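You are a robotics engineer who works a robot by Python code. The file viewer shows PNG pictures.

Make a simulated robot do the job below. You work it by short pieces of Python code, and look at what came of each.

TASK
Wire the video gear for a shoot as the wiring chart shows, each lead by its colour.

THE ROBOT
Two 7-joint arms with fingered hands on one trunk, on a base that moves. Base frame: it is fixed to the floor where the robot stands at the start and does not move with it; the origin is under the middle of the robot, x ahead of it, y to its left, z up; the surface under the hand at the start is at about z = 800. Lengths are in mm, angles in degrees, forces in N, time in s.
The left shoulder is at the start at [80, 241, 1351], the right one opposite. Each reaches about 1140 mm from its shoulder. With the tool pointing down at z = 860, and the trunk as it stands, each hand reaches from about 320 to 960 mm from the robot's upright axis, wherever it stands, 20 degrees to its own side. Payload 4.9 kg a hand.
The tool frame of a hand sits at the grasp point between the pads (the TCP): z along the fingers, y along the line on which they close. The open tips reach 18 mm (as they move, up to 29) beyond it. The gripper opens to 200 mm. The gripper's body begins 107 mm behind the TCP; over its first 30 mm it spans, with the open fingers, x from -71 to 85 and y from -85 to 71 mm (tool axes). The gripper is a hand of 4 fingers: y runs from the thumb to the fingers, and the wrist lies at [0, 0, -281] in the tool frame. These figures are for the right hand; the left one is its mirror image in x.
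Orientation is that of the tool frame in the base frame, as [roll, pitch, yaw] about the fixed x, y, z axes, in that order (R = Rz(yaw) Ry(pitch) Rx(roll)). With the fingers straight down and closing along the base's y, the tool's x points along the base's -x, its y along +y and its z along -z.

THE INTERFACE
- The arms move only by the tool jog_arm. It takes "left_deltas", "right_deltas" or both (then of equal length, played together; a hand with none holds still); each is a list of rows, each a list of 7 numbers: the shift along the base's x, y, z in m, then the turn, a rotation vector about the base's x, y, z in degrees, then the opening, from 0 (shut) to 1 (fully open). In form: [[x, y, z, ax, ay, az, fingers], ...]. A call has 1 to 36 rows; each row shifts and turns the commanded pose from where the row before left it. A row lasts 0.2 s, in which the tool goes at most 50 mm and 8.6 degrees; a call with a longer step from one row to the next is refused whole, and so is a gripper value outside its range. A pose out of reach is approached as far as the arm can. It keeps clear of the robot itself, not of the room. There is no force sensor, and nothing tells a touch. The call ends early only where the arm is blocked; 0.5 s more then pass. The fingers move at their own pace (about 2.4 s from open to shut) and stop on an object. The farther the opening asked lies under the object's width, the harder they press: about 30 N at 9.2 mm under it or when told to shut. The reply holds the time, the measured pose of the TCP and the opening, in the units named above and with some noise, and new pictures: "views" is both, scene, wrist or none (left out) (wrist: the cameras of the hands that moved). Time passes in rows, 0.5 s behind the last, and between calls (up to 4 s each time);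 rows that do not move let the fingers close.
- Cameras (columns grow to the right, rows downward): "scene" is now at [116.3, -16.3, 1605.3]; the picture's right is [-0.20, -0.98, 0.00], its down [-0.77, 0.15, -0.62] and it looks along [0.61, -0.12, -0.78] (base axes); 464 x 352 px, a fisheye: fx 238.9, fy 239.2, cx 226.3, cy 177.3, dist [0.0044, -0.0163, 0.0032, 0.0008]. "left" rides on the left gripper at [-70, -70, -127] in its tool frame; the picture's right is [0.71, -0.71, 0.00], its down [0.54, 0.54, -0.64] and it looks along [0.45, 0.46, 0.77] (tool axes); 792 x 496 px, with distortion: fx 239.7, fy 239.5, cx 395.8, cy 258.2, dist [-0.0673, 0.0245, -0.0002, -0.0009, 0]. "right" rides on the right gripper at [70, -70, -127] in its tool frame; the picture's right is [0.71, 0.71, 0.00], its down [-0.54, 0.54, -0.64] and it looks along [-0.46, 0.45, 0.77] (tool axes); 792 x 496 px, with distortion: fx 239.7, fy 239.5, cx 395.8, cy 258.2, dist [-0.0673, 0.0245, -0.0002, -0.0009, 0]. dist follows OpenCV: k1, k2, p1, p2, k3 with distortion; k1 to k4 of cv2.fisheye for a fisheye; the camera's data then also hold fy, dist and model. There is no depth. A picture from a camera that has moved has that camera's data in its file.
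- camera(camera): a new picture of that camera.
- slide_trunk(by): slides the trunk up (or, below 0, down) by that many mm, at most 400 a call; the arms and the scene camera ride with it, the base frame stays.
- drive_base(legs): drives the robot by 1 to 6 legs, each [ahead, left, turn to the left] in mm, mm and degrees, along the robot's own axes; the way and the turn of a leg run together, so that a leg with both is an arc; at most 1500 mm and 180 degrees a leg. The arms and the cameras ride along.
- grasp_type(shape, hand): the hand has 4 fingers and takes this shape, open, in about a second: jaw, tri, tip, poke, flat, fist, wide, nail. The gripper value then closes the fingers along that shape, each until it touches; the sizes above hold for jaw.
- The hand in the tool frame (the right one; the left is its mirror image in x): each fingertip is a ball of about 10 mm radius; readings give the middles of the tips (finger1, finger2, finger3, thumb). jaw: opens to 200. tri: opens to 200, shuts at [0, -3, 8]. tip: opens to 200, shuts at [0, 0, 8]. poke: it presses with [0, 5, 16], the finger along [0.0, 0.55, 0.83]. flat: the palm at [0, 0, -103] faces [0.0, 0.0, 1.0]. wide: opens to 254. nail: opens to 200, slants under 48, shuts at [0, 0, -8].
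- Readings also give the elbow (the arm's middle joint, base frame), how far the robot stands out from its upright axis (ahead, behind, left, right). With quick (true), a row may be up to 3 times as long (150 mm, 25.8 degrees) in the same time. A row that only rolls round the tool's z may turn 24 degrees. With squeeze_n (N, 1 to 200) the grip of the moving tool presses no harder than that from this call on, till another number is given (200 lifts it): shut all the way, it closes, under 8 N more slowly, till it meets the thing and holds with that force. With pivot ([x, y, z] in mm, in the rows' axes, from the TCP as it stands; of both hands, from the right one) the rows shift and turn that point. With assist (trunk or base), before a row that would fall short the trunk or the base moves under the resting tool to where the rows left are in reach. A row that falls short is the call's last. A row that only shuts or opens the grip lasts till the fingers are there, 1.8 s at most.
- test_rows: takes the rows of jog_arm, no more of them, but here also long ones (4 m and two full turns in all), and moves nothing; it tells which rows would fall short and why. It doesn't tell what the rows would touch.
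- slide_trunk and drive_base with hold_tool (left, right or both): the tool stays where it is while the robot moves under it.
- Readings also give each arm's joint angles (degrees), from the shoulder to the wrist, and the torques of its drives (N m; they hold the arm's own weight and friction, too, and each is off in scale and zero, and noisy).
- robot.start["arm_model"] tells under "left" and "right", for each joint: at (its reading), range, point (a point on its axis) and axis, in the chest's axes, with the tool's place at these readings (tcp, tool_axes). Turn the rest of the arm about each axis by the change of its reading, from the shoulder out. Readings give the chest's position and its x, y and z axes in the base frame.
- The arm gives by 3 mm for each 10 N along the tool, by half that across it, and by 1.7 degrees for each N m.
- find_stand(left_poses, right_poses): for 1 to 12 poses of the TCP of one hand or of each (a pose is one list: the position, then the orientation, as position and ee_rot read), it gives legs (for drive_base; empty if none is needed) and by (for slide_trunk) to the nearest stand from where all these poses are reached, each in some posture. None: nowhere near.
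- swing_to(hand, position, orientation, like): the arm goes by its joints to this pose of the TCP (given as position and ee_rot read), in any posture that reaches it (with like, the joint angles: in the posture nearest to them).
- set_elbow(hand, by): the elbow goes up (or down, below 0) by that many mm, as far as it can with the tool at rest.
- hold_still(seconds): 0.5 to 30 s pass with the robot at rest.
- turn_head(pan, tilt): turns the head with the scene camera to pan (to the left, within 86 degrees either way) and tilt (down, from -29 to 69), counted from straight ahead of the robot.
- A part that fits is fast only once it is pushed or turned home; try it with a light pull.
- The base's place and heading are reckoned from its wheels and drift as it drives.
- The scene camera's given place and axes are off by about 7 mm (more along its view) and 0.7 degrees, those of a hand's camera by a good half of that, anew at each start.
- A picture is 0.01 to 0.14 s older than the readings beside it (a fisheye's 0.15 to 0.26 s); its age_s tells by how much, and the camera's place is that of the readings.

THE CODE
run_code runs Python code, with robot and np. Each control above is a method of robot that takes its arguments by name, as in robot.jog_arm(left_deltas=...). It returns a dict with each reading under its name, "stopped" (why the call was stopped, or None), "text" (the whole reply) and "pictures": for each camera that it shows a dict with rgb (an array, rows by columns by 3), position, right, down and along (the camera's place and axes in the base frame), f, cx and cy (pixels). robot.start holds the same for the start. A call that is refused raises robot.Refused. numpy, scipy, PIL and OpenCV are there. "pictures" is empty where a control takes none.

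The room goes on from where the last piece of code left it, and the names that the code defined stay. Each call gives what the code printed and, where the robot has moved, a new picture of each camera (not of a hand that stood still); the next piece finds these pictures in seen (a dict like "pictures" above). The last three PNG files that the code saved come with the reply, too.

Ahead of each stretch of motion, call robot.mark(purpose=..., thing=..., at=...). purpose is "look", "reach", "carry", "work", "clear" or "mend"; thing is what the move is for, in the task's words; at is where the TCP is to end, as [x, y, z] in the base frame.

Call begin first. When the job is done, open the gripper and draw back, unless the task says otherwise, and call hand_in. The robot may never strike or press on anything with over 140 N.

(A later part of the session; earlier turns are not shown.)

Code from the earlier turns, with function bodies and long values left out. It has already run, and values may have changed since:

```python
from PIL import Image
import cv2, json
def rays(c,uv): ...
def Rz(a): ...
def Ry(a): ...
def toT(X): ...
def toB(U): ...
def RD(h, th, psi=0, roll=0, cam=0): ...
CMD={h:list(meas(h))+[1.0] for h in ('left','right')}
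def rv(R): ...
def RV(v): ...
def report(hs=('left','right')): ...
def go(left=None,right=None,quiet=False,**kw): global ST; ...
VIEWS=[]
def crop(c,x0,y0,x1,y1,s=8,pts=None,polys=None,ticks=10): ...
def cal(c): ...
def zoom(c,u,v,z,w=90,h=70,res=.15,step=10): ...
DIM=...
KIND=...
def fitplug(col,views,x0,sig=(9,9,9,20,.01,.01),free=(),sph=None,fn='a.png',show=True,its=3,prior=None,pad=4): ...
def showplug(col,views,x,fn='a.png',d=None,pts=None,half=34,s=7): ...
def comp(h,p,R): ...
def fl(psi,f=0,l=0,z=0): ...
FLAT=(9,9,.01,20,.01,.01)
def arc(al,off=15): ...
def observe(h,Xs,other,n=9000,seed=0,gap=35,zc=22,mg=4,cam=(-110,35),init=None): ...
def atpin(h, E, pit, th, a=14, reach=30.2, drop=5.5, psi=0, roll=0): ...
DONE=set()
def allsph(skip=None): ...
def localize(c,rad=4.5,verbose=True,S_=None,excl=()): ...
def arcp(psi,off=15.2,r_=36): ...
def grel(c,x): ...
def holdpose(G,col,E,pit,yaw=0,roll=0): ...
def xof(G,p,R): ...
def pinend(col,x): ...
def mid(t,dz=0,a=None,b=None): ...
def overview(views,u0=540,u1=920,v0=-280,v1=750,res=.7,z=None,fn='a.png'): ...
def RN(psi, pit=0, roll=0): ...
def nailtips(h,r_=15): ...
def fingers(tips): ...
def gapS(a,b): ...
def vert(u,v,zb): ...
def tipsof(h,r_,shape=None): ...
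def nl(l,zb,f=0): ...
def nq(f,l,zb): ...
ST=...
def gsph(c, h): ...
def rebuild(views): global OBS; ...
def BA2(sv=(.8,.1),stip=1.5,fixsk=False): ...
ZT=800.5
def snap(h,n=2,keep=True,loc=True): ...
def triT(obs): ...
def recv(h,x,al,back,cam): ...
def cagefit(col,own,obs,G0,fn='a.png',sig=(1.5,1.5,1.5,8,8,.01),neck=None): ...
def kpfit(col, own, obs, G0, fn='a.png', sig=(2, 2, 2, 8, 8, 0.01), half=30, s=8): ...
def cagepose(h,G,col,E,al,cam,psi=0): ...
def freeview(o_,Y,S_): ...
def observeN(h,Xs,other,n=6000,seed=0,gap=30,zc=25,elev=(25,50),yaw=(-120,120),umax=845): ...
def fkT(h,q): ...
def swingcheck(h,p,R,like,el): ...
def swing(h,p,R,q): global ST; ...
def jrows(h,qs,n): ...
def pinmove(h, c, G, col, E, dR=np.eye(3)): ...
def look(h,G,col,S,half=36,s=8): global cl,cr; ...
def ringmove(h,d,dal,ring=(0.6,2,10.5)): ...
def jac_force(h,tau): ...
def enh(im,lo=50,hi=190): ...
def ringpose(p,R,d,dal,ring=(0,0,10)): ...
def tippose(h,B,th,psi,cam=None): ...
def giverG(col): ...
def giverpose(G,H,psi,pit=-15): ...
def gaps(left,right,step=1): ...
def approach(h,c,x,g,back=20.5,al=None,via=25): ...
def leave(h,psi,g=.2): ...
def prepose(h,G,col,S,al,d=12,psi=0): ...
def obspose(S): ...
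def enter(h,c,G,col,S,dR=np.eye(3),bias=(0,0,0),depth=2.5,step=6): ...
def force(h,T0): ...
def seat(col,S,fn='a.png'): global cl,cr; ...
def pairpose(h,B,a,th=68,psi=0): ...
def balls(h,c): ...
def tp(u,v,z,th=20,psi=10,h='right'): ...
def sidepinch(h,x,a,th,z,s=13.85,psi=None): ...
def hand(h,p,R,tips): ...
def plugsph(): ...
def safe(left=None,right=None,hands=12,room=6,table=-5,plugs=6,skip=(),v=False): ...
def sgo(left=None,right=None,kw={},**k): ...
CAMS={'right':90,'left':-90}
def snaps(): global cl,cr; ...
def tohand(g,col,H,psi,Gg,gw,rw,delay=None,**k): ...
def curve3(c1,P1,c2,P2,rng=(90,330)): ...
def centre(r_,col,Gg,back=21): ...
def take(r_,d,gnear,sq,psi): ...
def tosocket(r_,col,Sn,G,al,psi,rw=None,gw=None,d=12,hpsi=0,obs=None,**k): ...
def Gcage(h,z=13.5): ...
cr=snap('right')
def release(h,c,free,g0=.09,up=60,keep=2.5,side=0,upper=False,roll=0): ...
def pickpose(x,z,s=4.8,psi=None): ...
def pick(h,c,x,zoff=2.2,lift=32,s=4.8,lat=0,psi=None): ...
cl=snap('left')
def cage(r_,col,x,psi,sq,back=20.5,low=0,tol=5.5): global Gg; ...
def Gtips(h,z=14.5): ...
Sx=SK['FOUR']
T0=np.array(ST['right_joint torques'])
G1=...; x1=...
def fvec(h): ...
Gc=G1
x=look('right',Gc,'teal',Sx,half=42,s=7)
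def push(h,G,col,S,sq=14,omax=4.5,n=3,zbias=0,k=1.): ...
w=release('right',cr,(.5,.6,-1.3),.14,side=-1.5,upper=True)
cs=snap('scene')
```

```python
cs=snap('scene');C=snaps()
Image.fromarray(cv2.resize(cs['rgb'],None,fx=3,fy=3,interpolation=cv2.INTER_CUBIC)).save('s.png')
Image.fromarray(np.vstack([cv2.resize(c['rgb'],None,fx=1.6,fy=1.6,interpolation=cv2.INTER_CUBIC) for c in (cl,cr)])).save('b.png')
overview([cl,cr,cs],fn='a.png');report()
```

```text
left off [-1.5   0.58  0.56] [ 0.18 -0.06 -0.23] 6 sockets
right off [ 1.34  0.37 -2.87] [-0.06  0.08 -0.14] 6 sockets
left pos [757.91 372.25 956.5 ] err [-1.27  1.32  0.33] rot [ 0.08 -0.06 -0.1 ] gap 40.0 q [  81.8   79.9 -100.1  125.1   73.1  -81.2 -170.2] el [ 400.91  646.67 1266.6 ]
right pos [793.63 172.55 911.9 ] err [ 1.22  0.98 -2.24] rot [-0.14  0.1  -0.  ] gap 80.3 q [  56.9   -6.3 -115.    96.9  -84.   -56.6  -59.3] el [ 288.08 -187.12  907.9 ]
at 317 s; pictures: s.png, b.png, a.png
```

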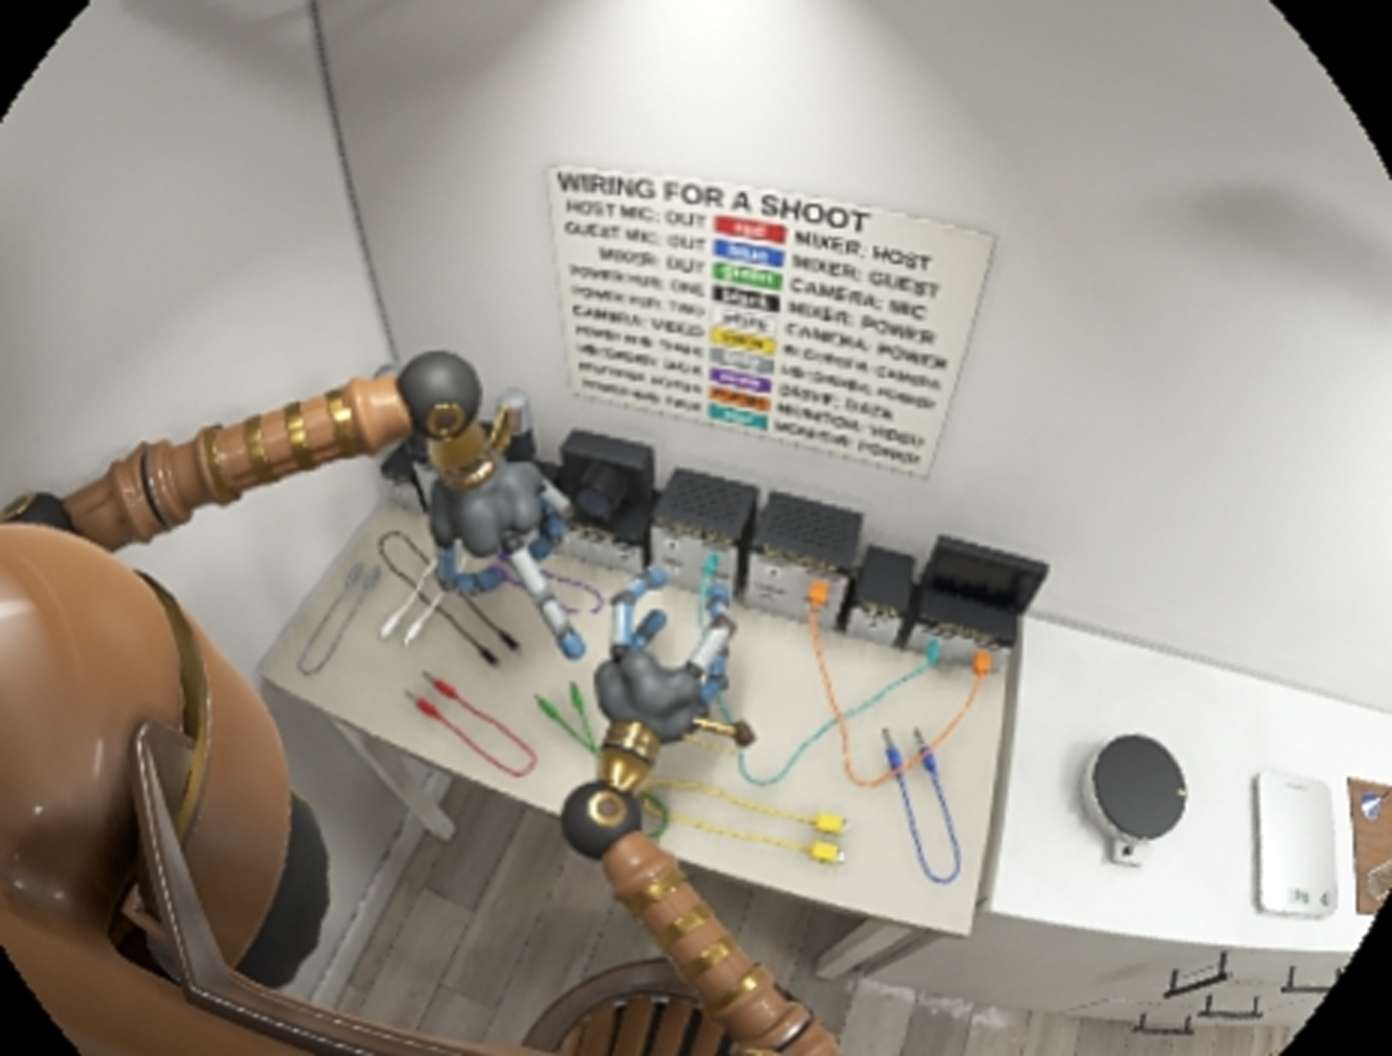

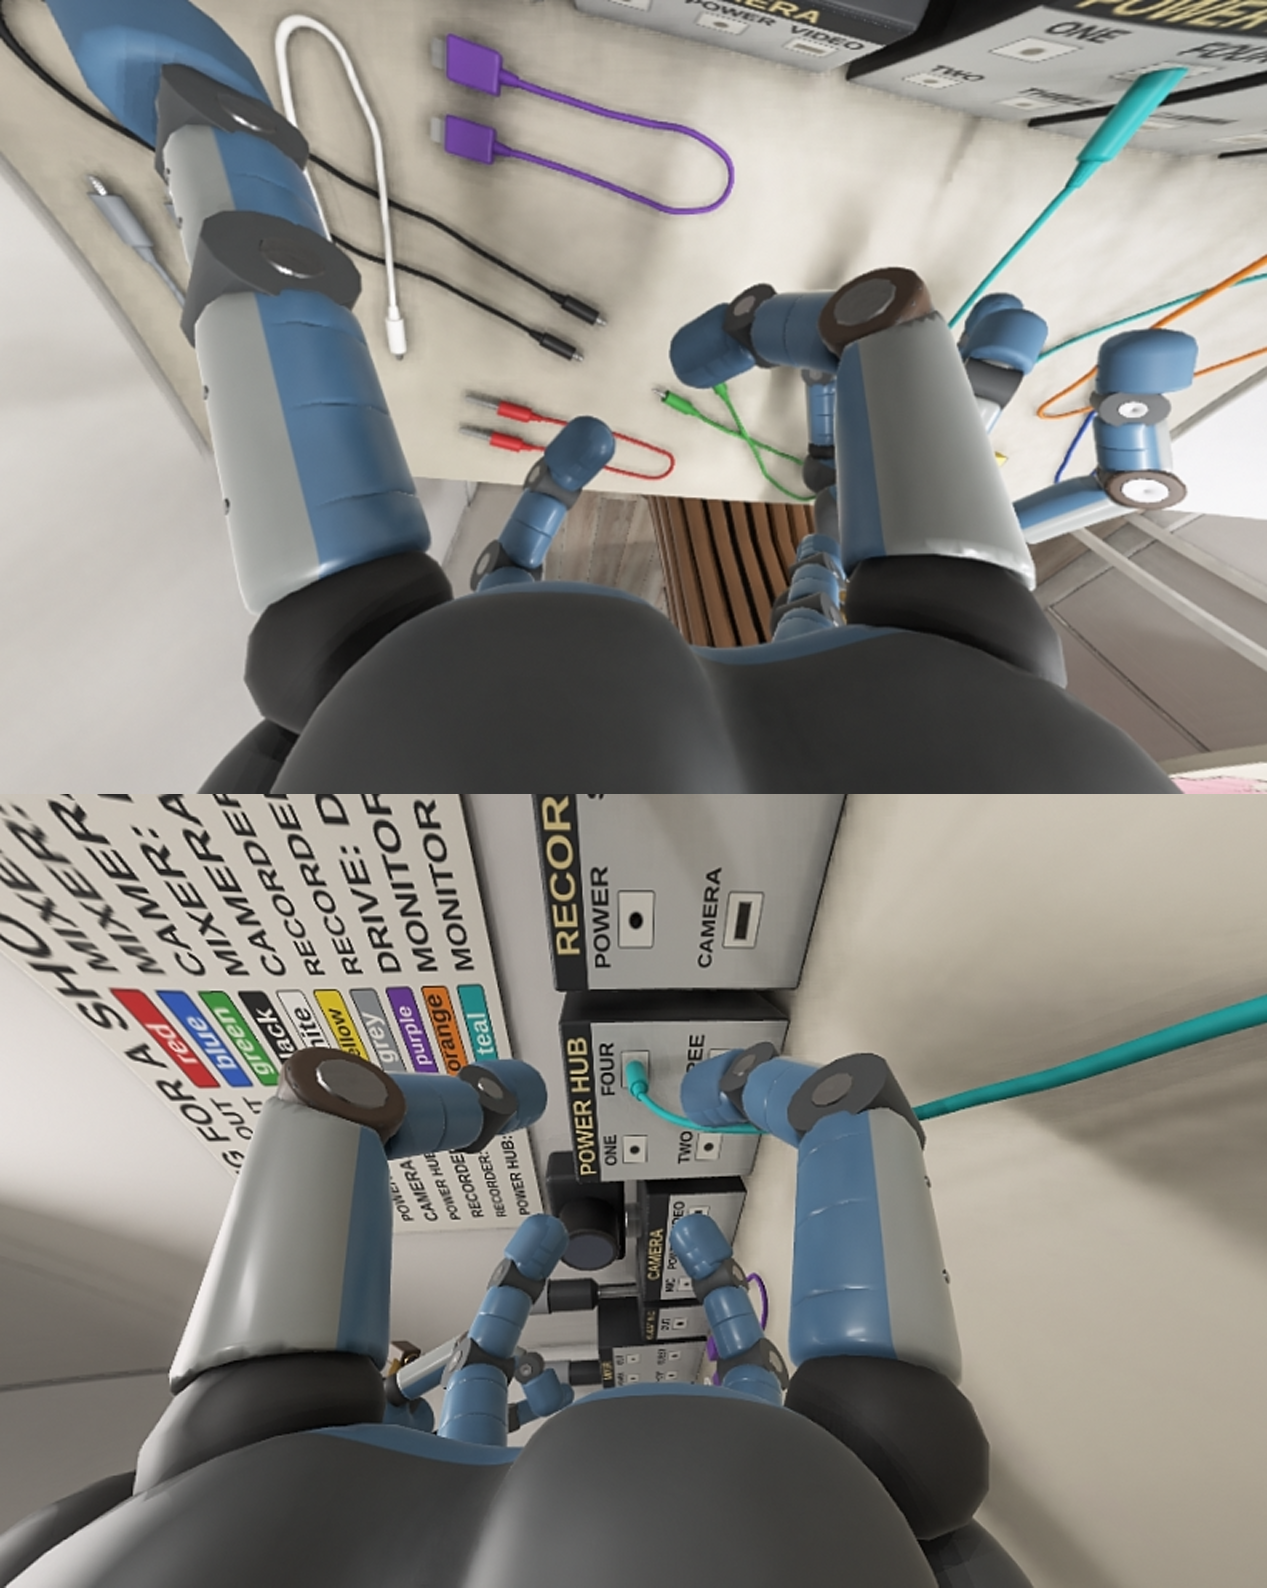

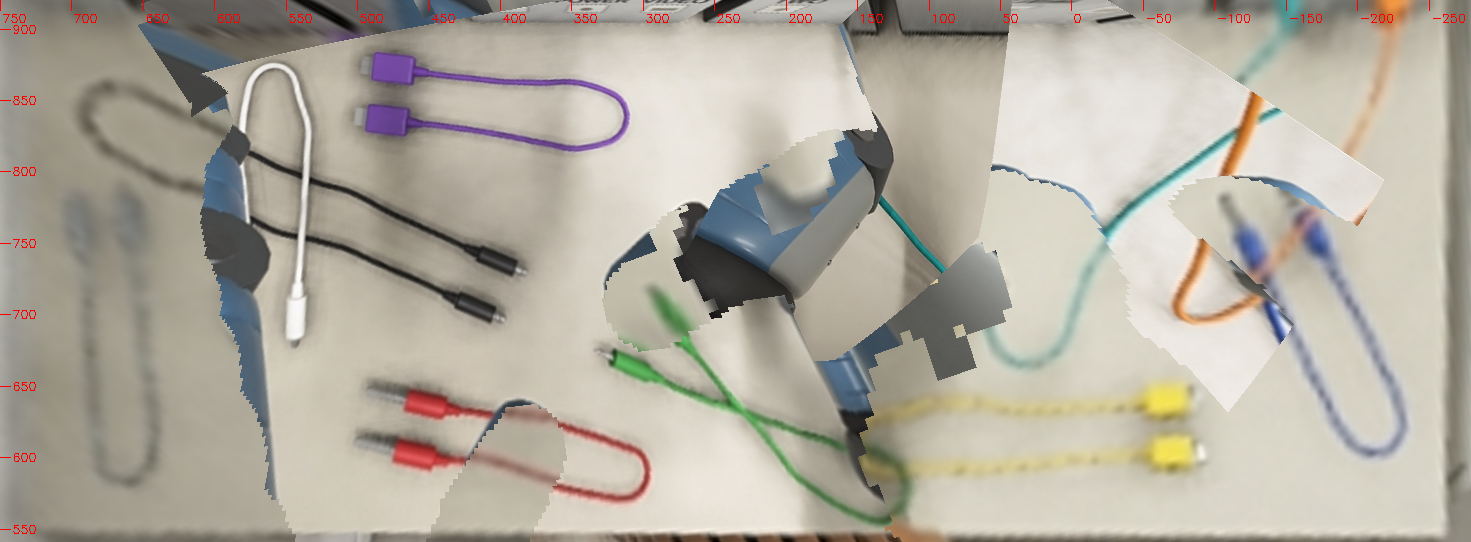

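```python
for j in robot.start['arm_model']['left']['joints'] if isinstance(robot.start['arm_model']['left'],dict) and 'joints' in robot.start['arm_model']['left'] else []: print(j['range'])
Image.fromarray(zoom(cl,835,400,803,w=240,h=110,res=.2)).save('a.png')
pa,Ra=tp(839,340,809.5,35,42)
wr=[(CMD['right'][0]+[-14,4,42],RD('right',76,5,0,90),.4,22),(pa+[-42,-75,105],RD('right',56,24,0,90),0,32,6),(pa+[-6,-8,45],Ra,0,30,6),(pa+[0,0,10],Ra,0,18),(pa,Ra,0,5)]
wl=[(CMD['left'][0]+[-15,60,75],RN(-100,0,0),.2,32),((715,545,1060),RN(-30),.2,30),((705,545,1030),RN(25),.26,30)]
safe(left=wl,right=wr,v=True)
```

```text
{'r:table': (-2.1, 19, 0), 'r:cam': (15.9, 19, 66), 'r:lens': (20.3, 13, 66)} 20 rows
left [  81.   78.  -97.  115.   75. -101. -165.    0.] [ 94.  80. -83. 124.  82. -85. -43.   0.]
right [  57.  -32. -147.   78.  -77.  -75. -142.    0.] [ 107.   -6. -114.  109.  -15.  -57.  -66.    0.]
at 317 s; pictures: scene, a.png
```

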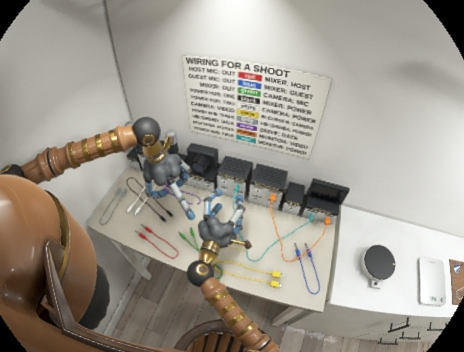

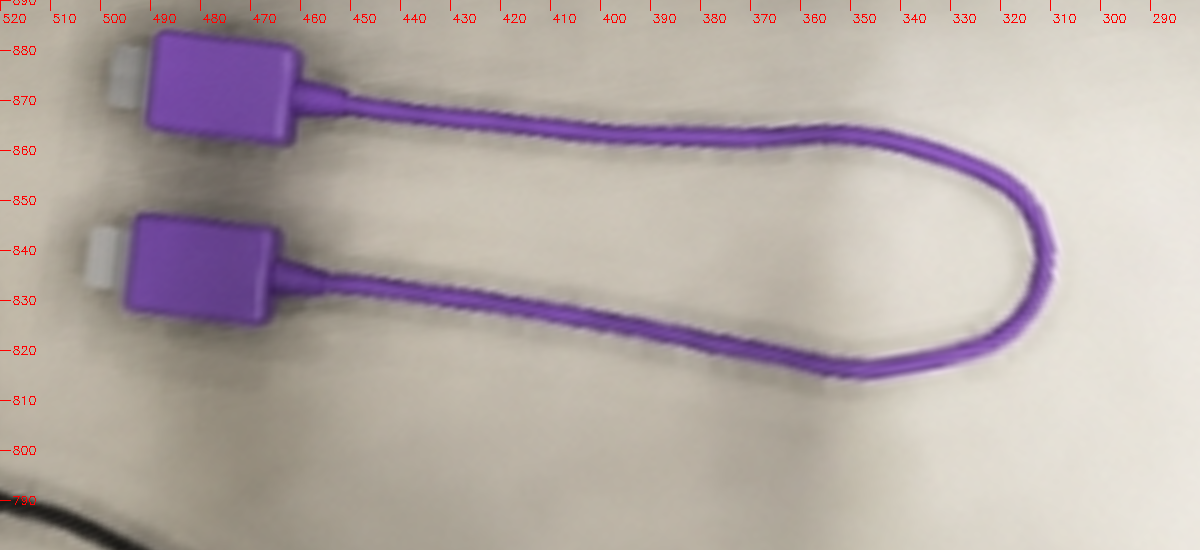

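```python
pa,Ra=tp(839.5,342,809.5,35,42)
wr=[(CMD['right'][0]+[-14,4,42],RD('right',76,5,0,90),.4,22),(pa+[-42,-75,105],RD('right',56,24,0,90),0,32,6),(pa+[-6,-8,45],Ra,0,24,6),(pa+[0,0,12],Ra,0,12)]
robot.mark(purpose='reach',thing='purple lead, its loop',at=toB(pa).tolist())
sgo(left=wl,right=wr)
cr=snap('right');print(balls('right',cr))
Image.fromarray(cv2.resize(cr['rgb'],None,fx=1.5,fy=1.5)).save('a.png')
```

```text
{'r:table': (9.9, 19, 0), 'r:cam': (15.4, 19, 66), 'r:lens': (19.4, 13, 66)} 20 rows
left pos [ 703.53  547.04 1032.1 ] err [-1.47  2.04  2.1 ] rot [-0.17  0.36  0.1 ] gap 50.9 q [ 94.5  82.9 -89.7 117.1  83.8 -93.7 -42.2] el [ 304.94  663.12 1297.5 ]
right pos [840.83 343.91 829.8 ] err [ 0.43  1.11 -2.31] rot [-0.32 -0.16 -0.04] gap 0.0 q [  95.   -40.  -120.9   79.1  -24.2  -66.6 -152.6] el [ 359.23   36.92 1025.2 ]
right off [ 1.32  1.79 -3.  ] [-0.32 -0.09 -0.04] 2 sockets
[[844.97 339.55 816.53]
 [837.5  349.   817.36]
 [844.53 356.72 825.94]
 [851.41 346.73 826.01]]
at 322 s; pictures: scene, right, left, a.png
```

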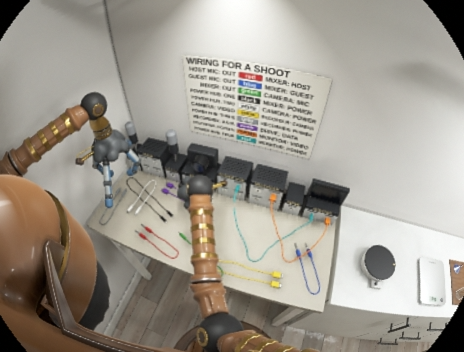

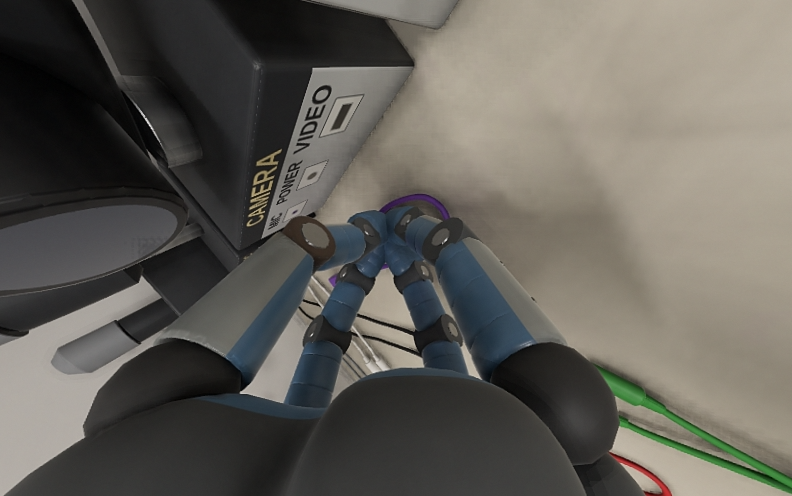

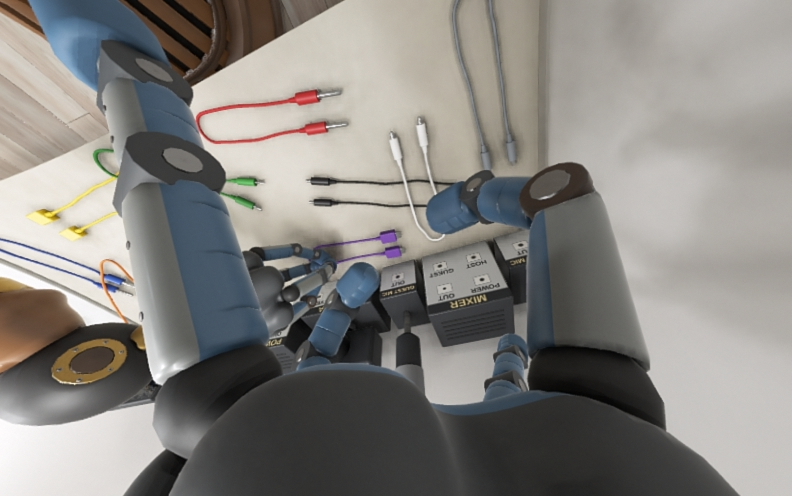

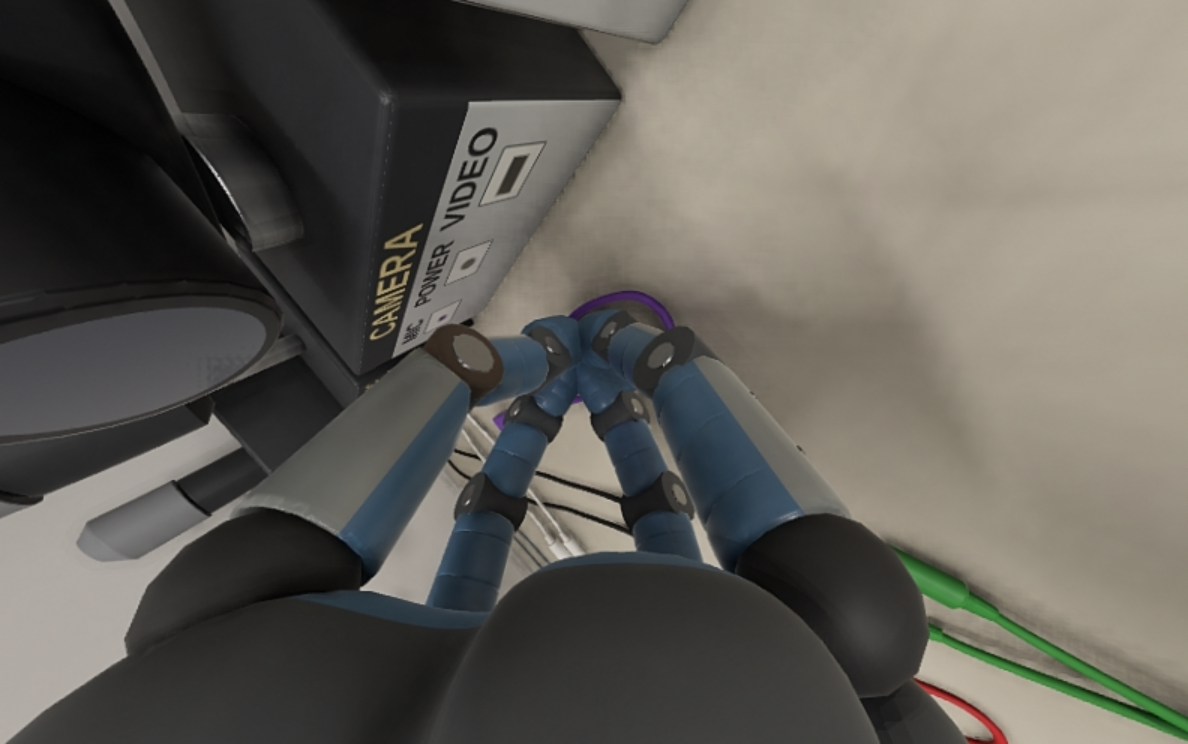

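```python
def tph(h,c,u,v,z,th,psi):
    R=RD(h,th,psi,0,CAMS[h]);t=np.array(ST[h+'_fingertips'])@R.T;i=np.argsort(t[:,2])[:2]
    return np.array([u,v,z])-t[i].mean(0)-c['off'],R
w=[(*tph('right',cr,839,341,815,23,24),0,10,5),(*tph('right',cr,839,338,810,22,24),0,4)]
path=[(833,315,28),(812,280,40),(768,220,50),(724,170,50)]
w+=[(*tph('right',cr,u,v,810,22,ps),0,15,4) for u,v,ps in path]
robot.mark(purpose='work',thing='purple lead, drawn clear of the panel',at=toB(w[-1][0]).tolist())
sgo(right=w)
C=snaps();print(balls('right',cr))
overview([cl,cr],u0=620,u1=910,v0=80,v1=560,res=.4,fn='a.png');
```

```text
{'r:table': (1.0, 6, 0), 'r:cam': (12.2, 6, 66)} 22 rows
right pos [726.69 171.65 825.9 ] err [1.81 1.03 1.17] rot [-0.16  0.02  0.05] gap 0.0 q [  78.3  -25.5 -107.5  108.6  -15.6  -94.9 -163.3] el [290.53 -54.89 949.7 ]
left off [-0.09 -0.    1.15] [-0.19  0.41 -0.19] 10 sockets
right off [ 1.53 -0.17  0.31] [-0.07  0.01 -0.02] 6 sockets
[[728.51 163.79 812.97]
 [719.91 172.24 813.66]
 [726.9  182.11 819.7 ]
 [735.13 173.22 820.07]]
at 327 s; pictures: scene, right, a.png
```

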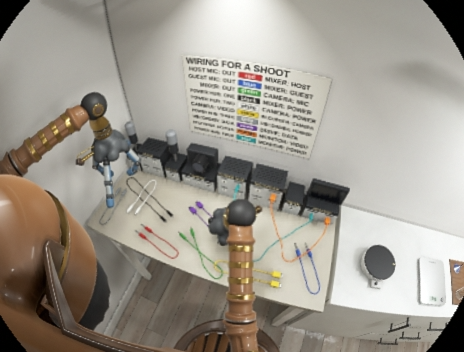

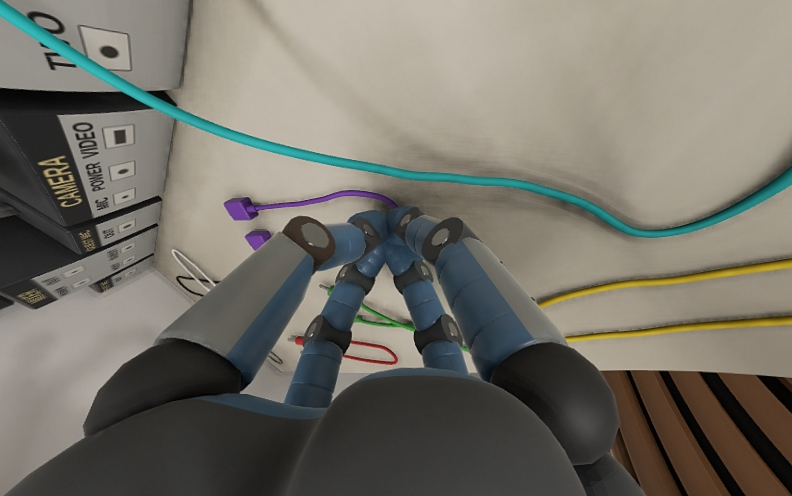

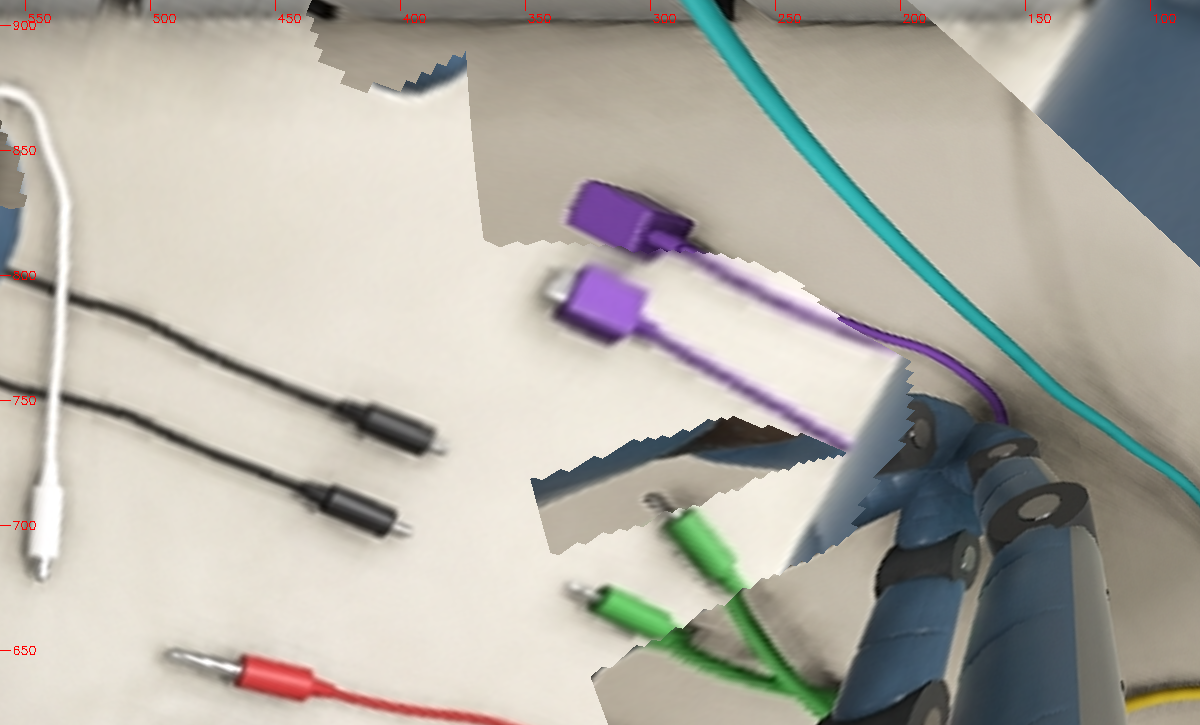

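```python
w=[(*tph('right',cr,720,165,810,22,50),0,5),(*tph('right',cr,694,143,810,22,50),0,14)]
robot.mark(purpose='work',thing='purple lead, drawn clear of the panel',at=toB(w[-1][0]).tolist())
sgo(right=w,kw=dict(quiet=True))
p=CMD['right'][0]
wr=[(p+[4,4,30],None,0,16),(p+[-2,-45,105],RD('right',38,42,0,90),.2,32),((700,-15,965),RD('right',60,30,0,90),.4,32,6)]
wl=[((740,450,1010),RN(45),.28,30),((805,285,930),RN(62),.28,34),((816,262,862),RN(62),.28,22)]
robot.mark(purpose='reach',thing='purple plug',at=toB(wl[-1][0]).tolist())
sgo(left=wl,right=wr)
C=snaps();overview([cl],u0=660,u1=900,v0=120,v1=440,res=.3,fn='a.png');
```

```text
{'r:table': (-2.3, 1, 0)} 5 rows
{'l:cam': (9.5, 13, 36), 'l:hub': (11.7, 13, 30), 'l:lens': (15.9, 13, 43), 'r:table': (13.4, 0, 18)} 14 rows
left pos [817.24 263.95 865.5 ] err [1.24 1.95 3.5 ] rot [-0.14 -0.04 -0.2 ] gap 54.3 q [  62.5   67.1 -100.1  110.7   65.1  -89.1   22.6] el [ 522.84  558.81 1169.6 ]
right pos [703.76 -12.81 962.6 ] err [ 3.76  2.19 -2.4 ] rot [-0.06  0.05  0.21] gap 79.2 q [ -20.5  -23.5   -9.7  144.8   -1.2  -61.4 -138.3] el [ 159.93 -305.77  924.4 ]
left off [0.87 1.48 1.26] [-0.28  0.   -0.27] 6 sockets
right off [ 4.1   2.58 -1.92] [0.03 0.02 0.17] 5 sockets
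at 335 s; pictures: scene, right, left, a.png
```

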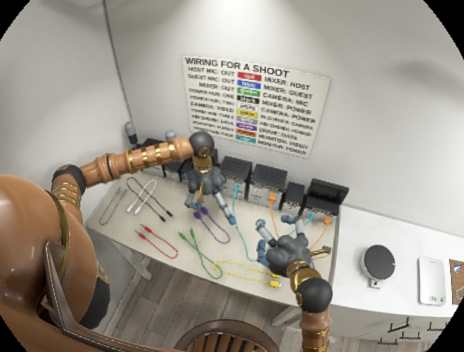

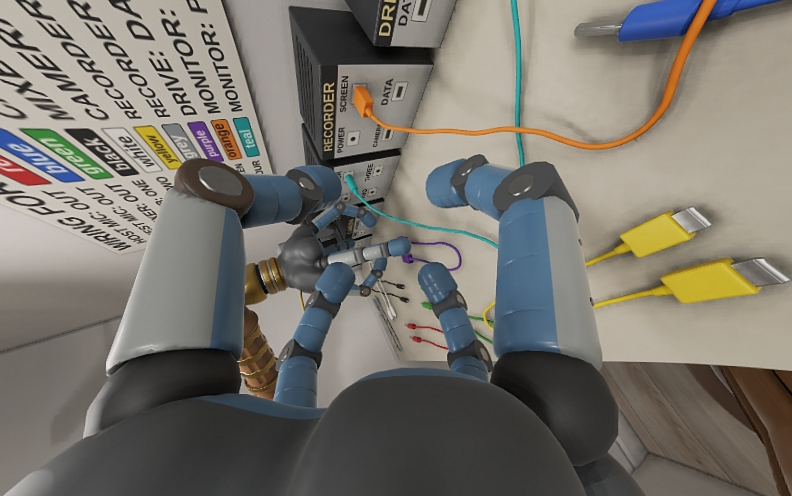

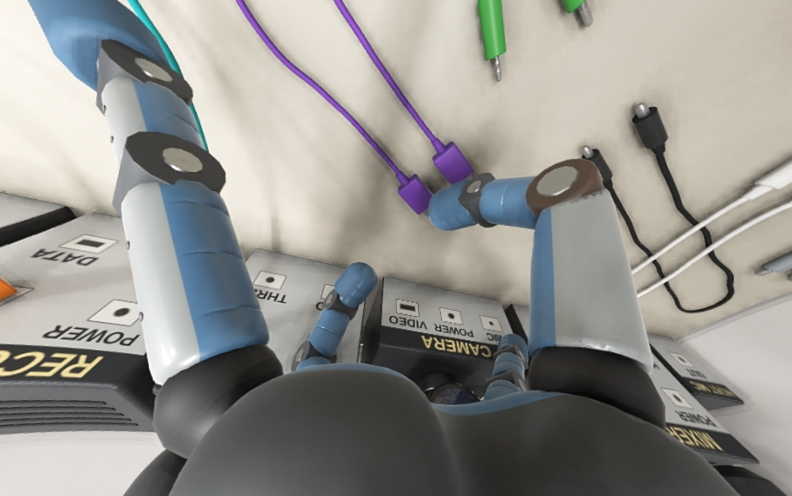

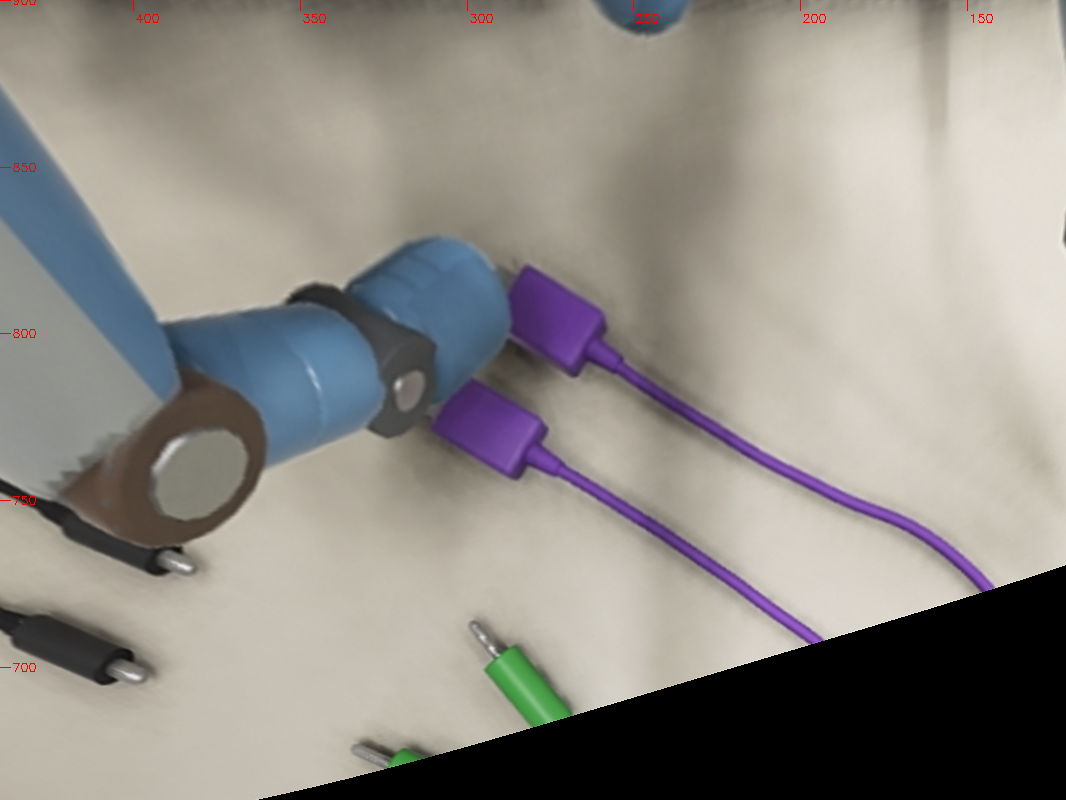

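```python
xa=fitplug('purple',[cl],[803,274,ZT+5.25,58,0,0],sig=FLAT,show=False);xb=fitplug('purple',[cl],[770,294,ZT+5.25,60,0,0],sig=FLAT,show=False)
Image.fromarray(np.hstack([showplug('purple',[cl],x,None) for x in (xa,xb)])).save('a.png');print(xa,xb,Rz(-xa[3])@(xb[:3]-xa[:3]))
def spread(h,c,col,x,xt,psi=None,r0=38,r1=58,s=2,bias=.8,zb=None,g=None):
    psi=x[3] if psi is None else psi;flat=DIM[KIND[col]]['box'];zb=zb or (815.3 if flat else 812.5)
    d=Rz(-psi)@(xt[:3]-x[:3]);sd=np.sign(d[1]);R=RV(-rv(c['tcp'][1]@c['cmd'][1].T))@RN(psi);o=np.r_[x[:2],0]-c['off']
    p0=o+fl(psi,d[0]+s,d[1]/2+sd*(bias-r0),zb+8);p1=o+fl(psi,d[0]+s,0,zb+8)
    g0=(r0-10)/100;g1=(r1-10)/100;g=g or (.16 if flat or KIND[col]=='jack' else .11)
    w=[(p0+[0,0,16],R,g0,16),(p0,R,g0,8)]+[(p0+(p1-p0)*t,R,g0+(g1-g0)*t) for t in (.25,.5,.75,1)]+[(None,None,None)]
    pk=pickpose(x,836,psi=psi)[0]-c['off']
    return w+[(p1+[0,0,10],R,g),((p1+pk)/2+[0,0,4],R,g),(pk,R,g)]
w=spread('left',cl,'purple',xa,xb);safe(left=w)
```

```text
[803.32 274.4  805.75  56.8   -0.     0.  ] [771.56 293.16 805.75  59.6   -0.     0.  ] [-1.7  36.85  0.  ]
{'l:table': (2.3, 8, 18), 'l:cam': (-3.6, 1, 36), 'l:hub': (12.1, 0, 30), 'l:lens': (12.5, 1, 48)} 12 rows
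Traceback (most recent call last):
  File "code181", line 11, in <module>
    w=spread('left',cl,'purple',xa,xb);safe(left=w)
                                       ~~~~^^^^^^^^
  File "code151", line 33, in safe
    if bad: raise RuntimeError(str(bad))
            ^^^^^^^^^^^^^^^^^^^^^^^^^^^^
RuntimeError: {('l', 'cam'): (-3.6, 1, 36)}
at 335 s; pictures: scene, a.png
```

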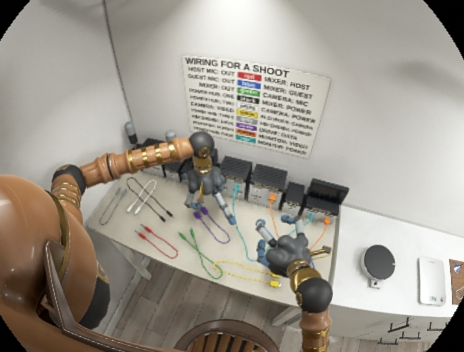

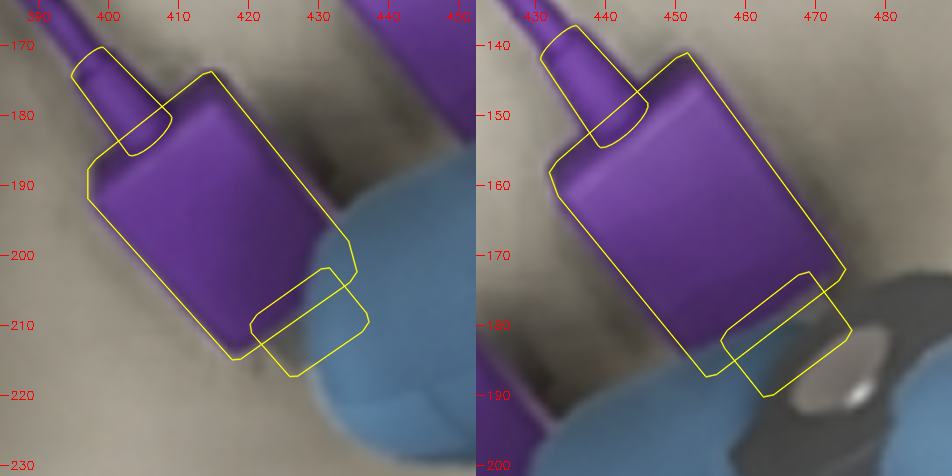

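```python
def spread(h,c,col,x,xt,psi=None,r0=38,r1=58,s=2,bias=.8,zb=None,g=None):
    psi=x[3] if psi is None else psi;flat=DIM[KIND[col]]['box'];zb=zb or (815.3 if flat else 812.5)
    d=Rz(-x[3])@(xt[:3]-x[:3]);sd=np.sign(d[1]);R=RV(-rv(c['tcp'][1]@c['cmd'][1].T))@RN(psi);o=np.r_[x[:2],0]-c['off']
    p0=o+fl(x[3],d[0]+s,d[1]/2+sd*bias,zb+8)+fl(psi,0,-sd*r0);p1=o+fl(x[3],d[0]+s,sd*r1,zb+8)+fl(psi,0,-sd*r1)*1.;p1=p1+fl(psi,-(Rz(-psi)@(p1-p0))[0]*.5)
    g0=(r0-10)/100;g1=(r1-10)/100;g=g or (.16 if flat or KIND[col]=='jack' else .11)
    w=[(p0+[0,0,16],R,g0,16),(p0,R,g0,8)]+[(p0+(p1-p0)*t,R,g0+(g1-g0)*t) for t in (.25,.5,.75,1)]+[(None,None,None)]
    pk=pickpose(x,836,psi=psi)[0]-c['off']
    return w+[(p1+[0,0,10],R,g),((p1+pk)/2+[0,0,4],R,g),(pk,R,g)]
w=spread('left',cl,'purple',xa,xb,psi=67)
robot.mark(purpose='reach',thing='purple plug, its twin nudged aside',at=toB(w[-1][0]).tolist())
sgo(left=w);cl=snap('left');x=fitplug('purple',[cl],xa,sig=FLAT,show=False);print(x)
Image.fromarray(np.hstack([cv2.resize(showplug('purple',[cl],x,None),(600,600)),cv2.resize(overview([cl],u0=690,u1=890,v0=180,v1=380,res=.3,fn=None),(600,600))])).save('a.png')
```

```text
{'l:table': (2.3, 6, 18), 'l:cam': (12.7, 0, 36), 'l:hub': (3.4, 1, 30), 'l:lens': (21.7, 0, 45)} 12 rows
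Traceback (most recent call last):
  File "code182", line 11, in <module>
    sgo(left=w);cl=snap('left');x=fitplug('purple',[cl],xa,sig=FLAT,show=False);print(x)
    ~~~^^^^^^^^
  File "code151", line 35, in sgo
    safe(left,right,**k);return go(left=left,right=right,**kw)
    ~~~~^^^^^^^^^^^^^^^^
  File "code151", line 33, in safe
    if bad: raise RuntimeError(str(bad))
            ^^^^^^^^^^^^^^^^^^^^^^^^^^^^
RuntimeError: {('l', 'hub'): (3.4, 1, 30)}
at 335 s; pictures: scene
```

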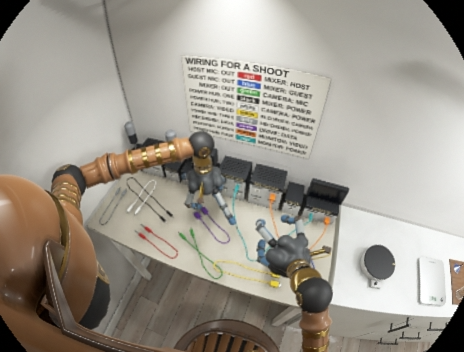

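```python
w=spread('left',cl,'purple',xa,xb,psi=64,r0=36.5)
robot.mark(purpose='reach',thing='purple plug, its twin nudged aside',at=toB(w[-1][0]).tolist())
sgo(left=w,room=4);cl=snap('left');x=fitplug('purple',[cl],xa,sig=FLAT,show=False);print(x)
Image.fromarray(np.hstack([cv2.resize(showplug('purple',[cl],x,None),(600,600)),cv2.resize(overview([cl],u0=690,u1=890,v0=180,v1=380,res=.3,fn=None),(600,600))])).save('a.png')
```

```text
{'l:table': (2.3, 5, 18), 'l:cam': (10.4, 0, 36), 'l:hub': (7.7, 3, 30), 'l:lens': (20.0, 0, 45)} 12 rows
left pos [808.76 280.67 837.5 ] err [1.35 0.17 2.76] rot [-0.2   0.41 -0.37] gap 42.7 q [  64.6   66.  -102.8  109.5   63.2  -87.1   22.7] el [ 509.14  564.95 1158.8 ]
left off [ 0.65 -0.26  1.69] [-0.27  0.39 -0.49] 6 sockets
[802.95 274.22 805.75  56.62  -0.     0.  ]
at 338 s; pictures: scene, left, a.png
```

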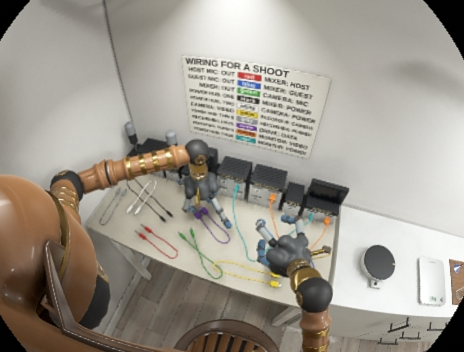

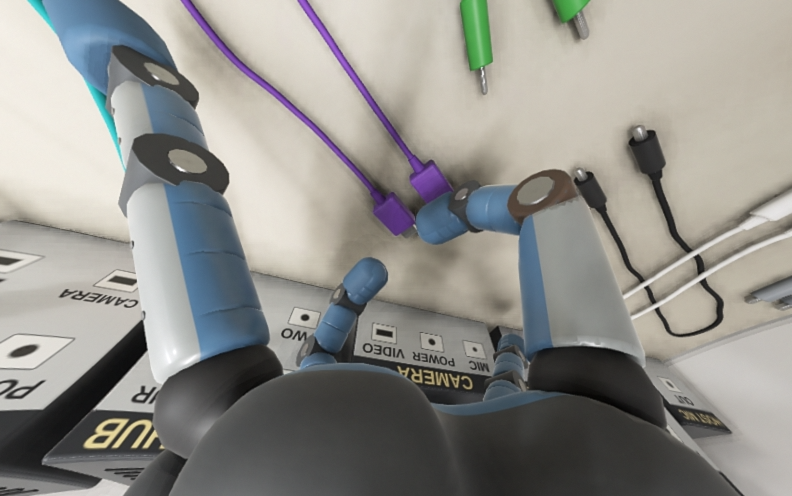

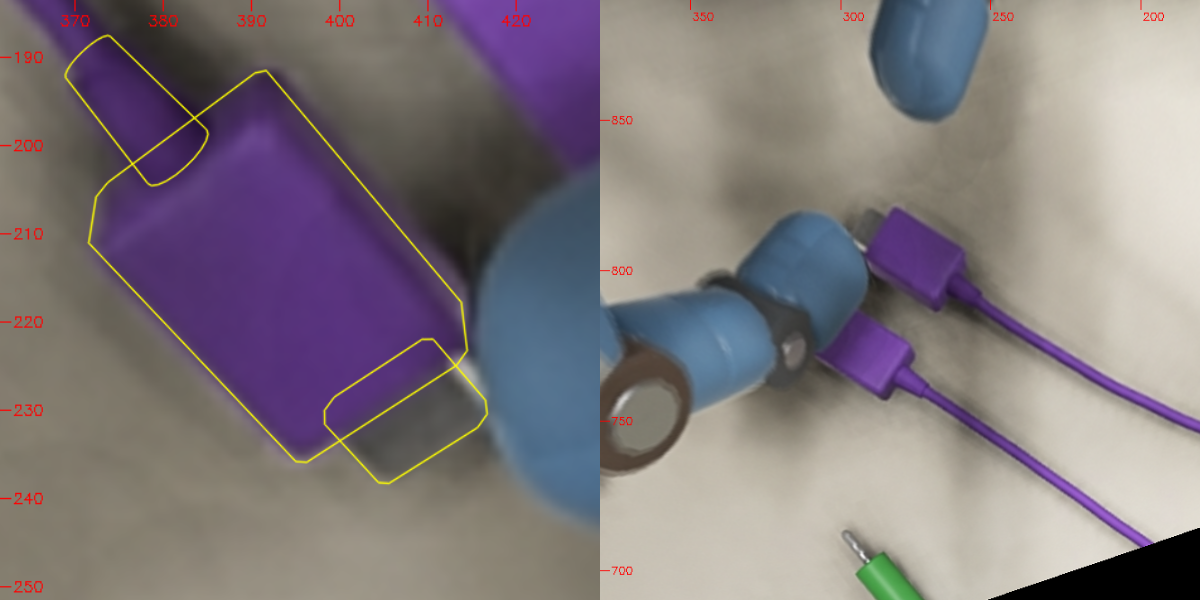

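```python
seen_=set()
for c in VIEWS:
    if 'tips' in c and abs(c['tips'][0,0])>130:
        t=c['tips'];k=round(t[1,1]-t[3,1])
        if k not in seen_: seen_.add(k);print(c['h'],t[1],t[3],t[0])
print(ST['left_fingertips'],ST['left_finger_gap'],CMD['left'][2]);print(robot.camera(camera='left').keys())
```

```text
left [ 0.1 20.2 -8.3] [  0.5 -20.9  -7.3] [-145.     0.6  -13.3]
left [-0.2 12.9 -7.6] [  0.3 -13.   -8.1] [-142.    -0.2  -11. ]
left [ 0.3 25.7 -8.1] [ -0.3 -26.1  -7.3] [-144.9    0.   -12.8]
left [-0.1 28.4 -8.1] [ -0.7 -30.6  -8.3] [-144.8   -0.4  -12.1]
left [-0.1 29.6 -8.4] [ -0.7 -30.6  -8.3] [-144.1    0.4  -11.2]
left [-0.2 19.6 -8.4] [  0.2 -20.9  -8.2] [-146.3    0.5  -13.9]
left [-0.2 30.1 -8.4] [  0.1 -30.5  -8.4] [-143.8   -0.1  -12. ]
left [-0.5 35.  -5.4] [ -0.2 -35.6  -4.1] [-143.8   -0.1  -12. ]
left [-0.2 38.2 -3.7] [ -0.2 -38.   -2.8] [-144.9   -0.8  -11.7]
left [-0.4 26.9 -8.1] [  0.3 -28.3  -7.1] [-143.4   -0.2   -9.9]
[[-143.4, -0.2, -9.9], [-0.4, 26.9, -8.1], [146.2, 0.6, -13.3], [0.3, -28.3, -7.1]] 42.7 0.16
dict_keys(['stopped', 'text', 'taken', 'pictures'])
at 338 s; pictures: none, as the robot has not moved
```

```python
NZ=[[0,31,35,38,50,62],[-8,-8,-4.8,-3.3,2.7,8]]
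def tipsof(h,r_,shape=None):
    shape=shape or ST[h+'_shape']
    if shape=='nail':
        r0=np.max(r_);t=nailtips(h,r0);t[[1,3],2]=np.interp(r0,*NZ);return t
    r_=np.broadcast_to(r_,4);s_=1 if h=='right' else -1
    return np.array([[s_*r_[0],0,8],[0,r_[1],8],[-s_*r_[2],0,8],[0,-r_[3],8]],float)
def spread(h,c,col,x,xt,psi=None,r0=38,r1=50,out=58,s=2,bias=.8,zb=None):
    psi=x[3] if psi is None else psi;flat=DIM[KIND[col]]['box'];zb=zb or (815 if flat else 812.5)
    d=Rz(-x[3])@(xt[:3]-x[:3]);sd=np.sign(d[1]);R=RV(-rv(c['tcp'][1]@c['cmd'][1].T))@RN(psi);o=np.r_[x[:2],0]-c['off']
    a=o+fl(x[3],d[0]+s,d[1]/2+sd*bias,zb);b=o+fl(x[3],d[0]+s,sd*out,zb-1)
    P=lambda t:(a+(b-a)*t+fl(psi,0,-sd*(r0+(r1-r0)*t),np.interp(r0+(r1-r0)*t,*NZ)),R,(r0+(r1-r0)*t-10)/100)
    p0,_,g0=P(0)
    return [(p0+[0,0,14],R,g0,14),(p0,R,g0,7)]+[P(t) for t in (.2,.45,.75,1)]
w=spread('left',cl,'purple',x,xb,psi=64,r0=36.5)
robot.mark(purpose='mend',thing='purple plug, its twin nudged aside',at=toB(w[-1][0]).tolist())
sgo(left=w,room=4);print(ST['left_fingertips']);cl=snap('left');x=fitplug('purple',[cl],x,sig=FLAT,show=False);print(x)
Image.fromarray(np.hstack([cv2.resize(showplug('purple',[cl],x,None),(600,600)),cv2.resize(overview([cl],u0=690,u1=890,v0=180,v1=380,res=.3,fn=None),(600,600))])).save('a.png')
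```

```text
{'l:table': (0.5, 7, 54), 'l:cam': (11.8, 1, 36), 'l:hub': (-9.3, 3, 30)} 8 rows
Traceback (most recent call last):
  File "code185", line 17, in <module>
    sgo(left=w,room=4);print(ST['left_fingertips']);cl=snap('left');x=fitplug('purple',[cl],x,sig=FLAT,show=False);print(x)
    ~~~^^^^^^^^^^^^^^^
  File "code151", line 35, in sgo
    safe(left,right,**k);return go(left=left,right=right,**kw)
    ~~~~^^^^^^^^^^^^^^^^
  File "code151", line 33, in safe
    if bad: raise RuntimeError(str(bad))
            ^^^^^^^^^^^^^^^^^^^^^^^^^^^^
RuntimeError: {('l', 'hub'): (-9.3, 3, 30)}
at 338 s; pictures: scene
```

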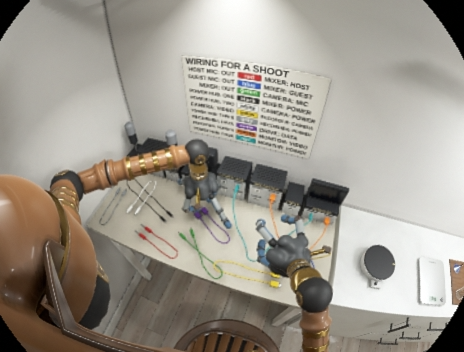

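```python
vs=[c for c in VIEWS if c['h']=='left'][-2:]
for c,pxs in zip(vs,([(553,182),(476,187)],[(535,190),(462,192)])):
    cc=cal(c);p,R=c['tcp'];o=R.T@(toT(cc['position'])-p)
    for px in pxs:
        d=R.T@toT(rays(cc,np.array([px],float)))[0]
        print(c['tips'][3],[np.round(o+d*(x_-o[0])/d[0],1) for x_ in (-9,-12)])
```

```text
[ -0.2 -38.   -2.8] [array([ -9., -83., -49.]), array([-12. , -82.2, -52.9])]
[ -0.2 -38.   -2.8] [array([ -9. , -60.8, -17.7]), array([-12. , -61.1, -23.1])]
[  0.3 -28.3  -7.1] [array([ -9. , -77.3, -46.8]), array([-12. , -76.8, -50.8])]
[  0.3 -28.3  -7.1] [array([ -9. , -53.8, -12.6]), array([-12. , -54.5, -18.3])]
at 338 s; pictures: none, as the robot has not moved
```

```python
def fingers(tips):
    out=[];tips=np.array(tips,float);nail=abs(tips[0,0])>135
    for t in tips:
        r_=np.hypot(*t[:2]);e=np.r_[t[:2]/r_,0];z=np.array([0,0,1.]);I=lambda y:np.interp(r_,[10,30,110,145],y)
        if nail and r_<100:
            J=lambda y:np.interp(r_,[13,28,38,60,110],y);out.append([t,e*(r_+J([23,25,23,12,2]))+z*(t[2]-J([7,8,17,23,24])),e*J([66,77,82.5,90,100])-z*J([43,48,51,50,54]),e*57-z*105])
        else: out.append([t,e*I([30,48,112,136])+z*I([-5,-8,-16,-34]),e*I([56,68,100,110])+z*I([-37,-43,-54,-66]),e*57-z*105])
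    return np.array(out)
a=(x[:3]+xb[:3])/2+fl(58,1.5,.6);a[2]=815.5;Rn=RN(62,0,5)
t=tipsof('left',56)[1];p0=a-Rn@t-cl['off']
print(Rn@t,Rn@tipsof('left',56)[3],p0)
robot.mark(purpose='mend',thing='purple plug, its twin nudged aside',at=toB(p0).tolist())
sgo(left=[(p0+[0,0,22],Rn,.46,16)]);cl=snap('left');print(ST['left_fingertips'],balls('left',cl))
```

```text
[ 48.85 -25.97 -10.21] [-49.67  26.41  -0.45] [738.04 311.51 824.02]
{'l:table': (19.0, 0, 18), 'l:hub': (16.8, 0, 30)} 5 rows
left pos [737.12 313.9  848.7 ] err [-0.92  2.38  2.68] rot [-0.45  0.01 -0.1 ] gap 91.9 q [  71.7   68.3 -106.7  117.6   65.   -90.7   22.2] el [ 466.92  595.97 1175.2 ]
left off [-1.3   1.59  1.47] [-0.35  0.02 -0.12] 2 sockets
[[-143.4, -0.2, -9.9], [0.3, 55.3, 7.7], [143.7, -0.5, -11.6], [-0.4, -55.6, 8.0]] [[669.74 186.38 858.17]
 [784.87 287.64 835.14]
 [804.93 439.66 858.29]
 [687.09 339.16 844.22]]
at 339 s; pictures: scene, left
```

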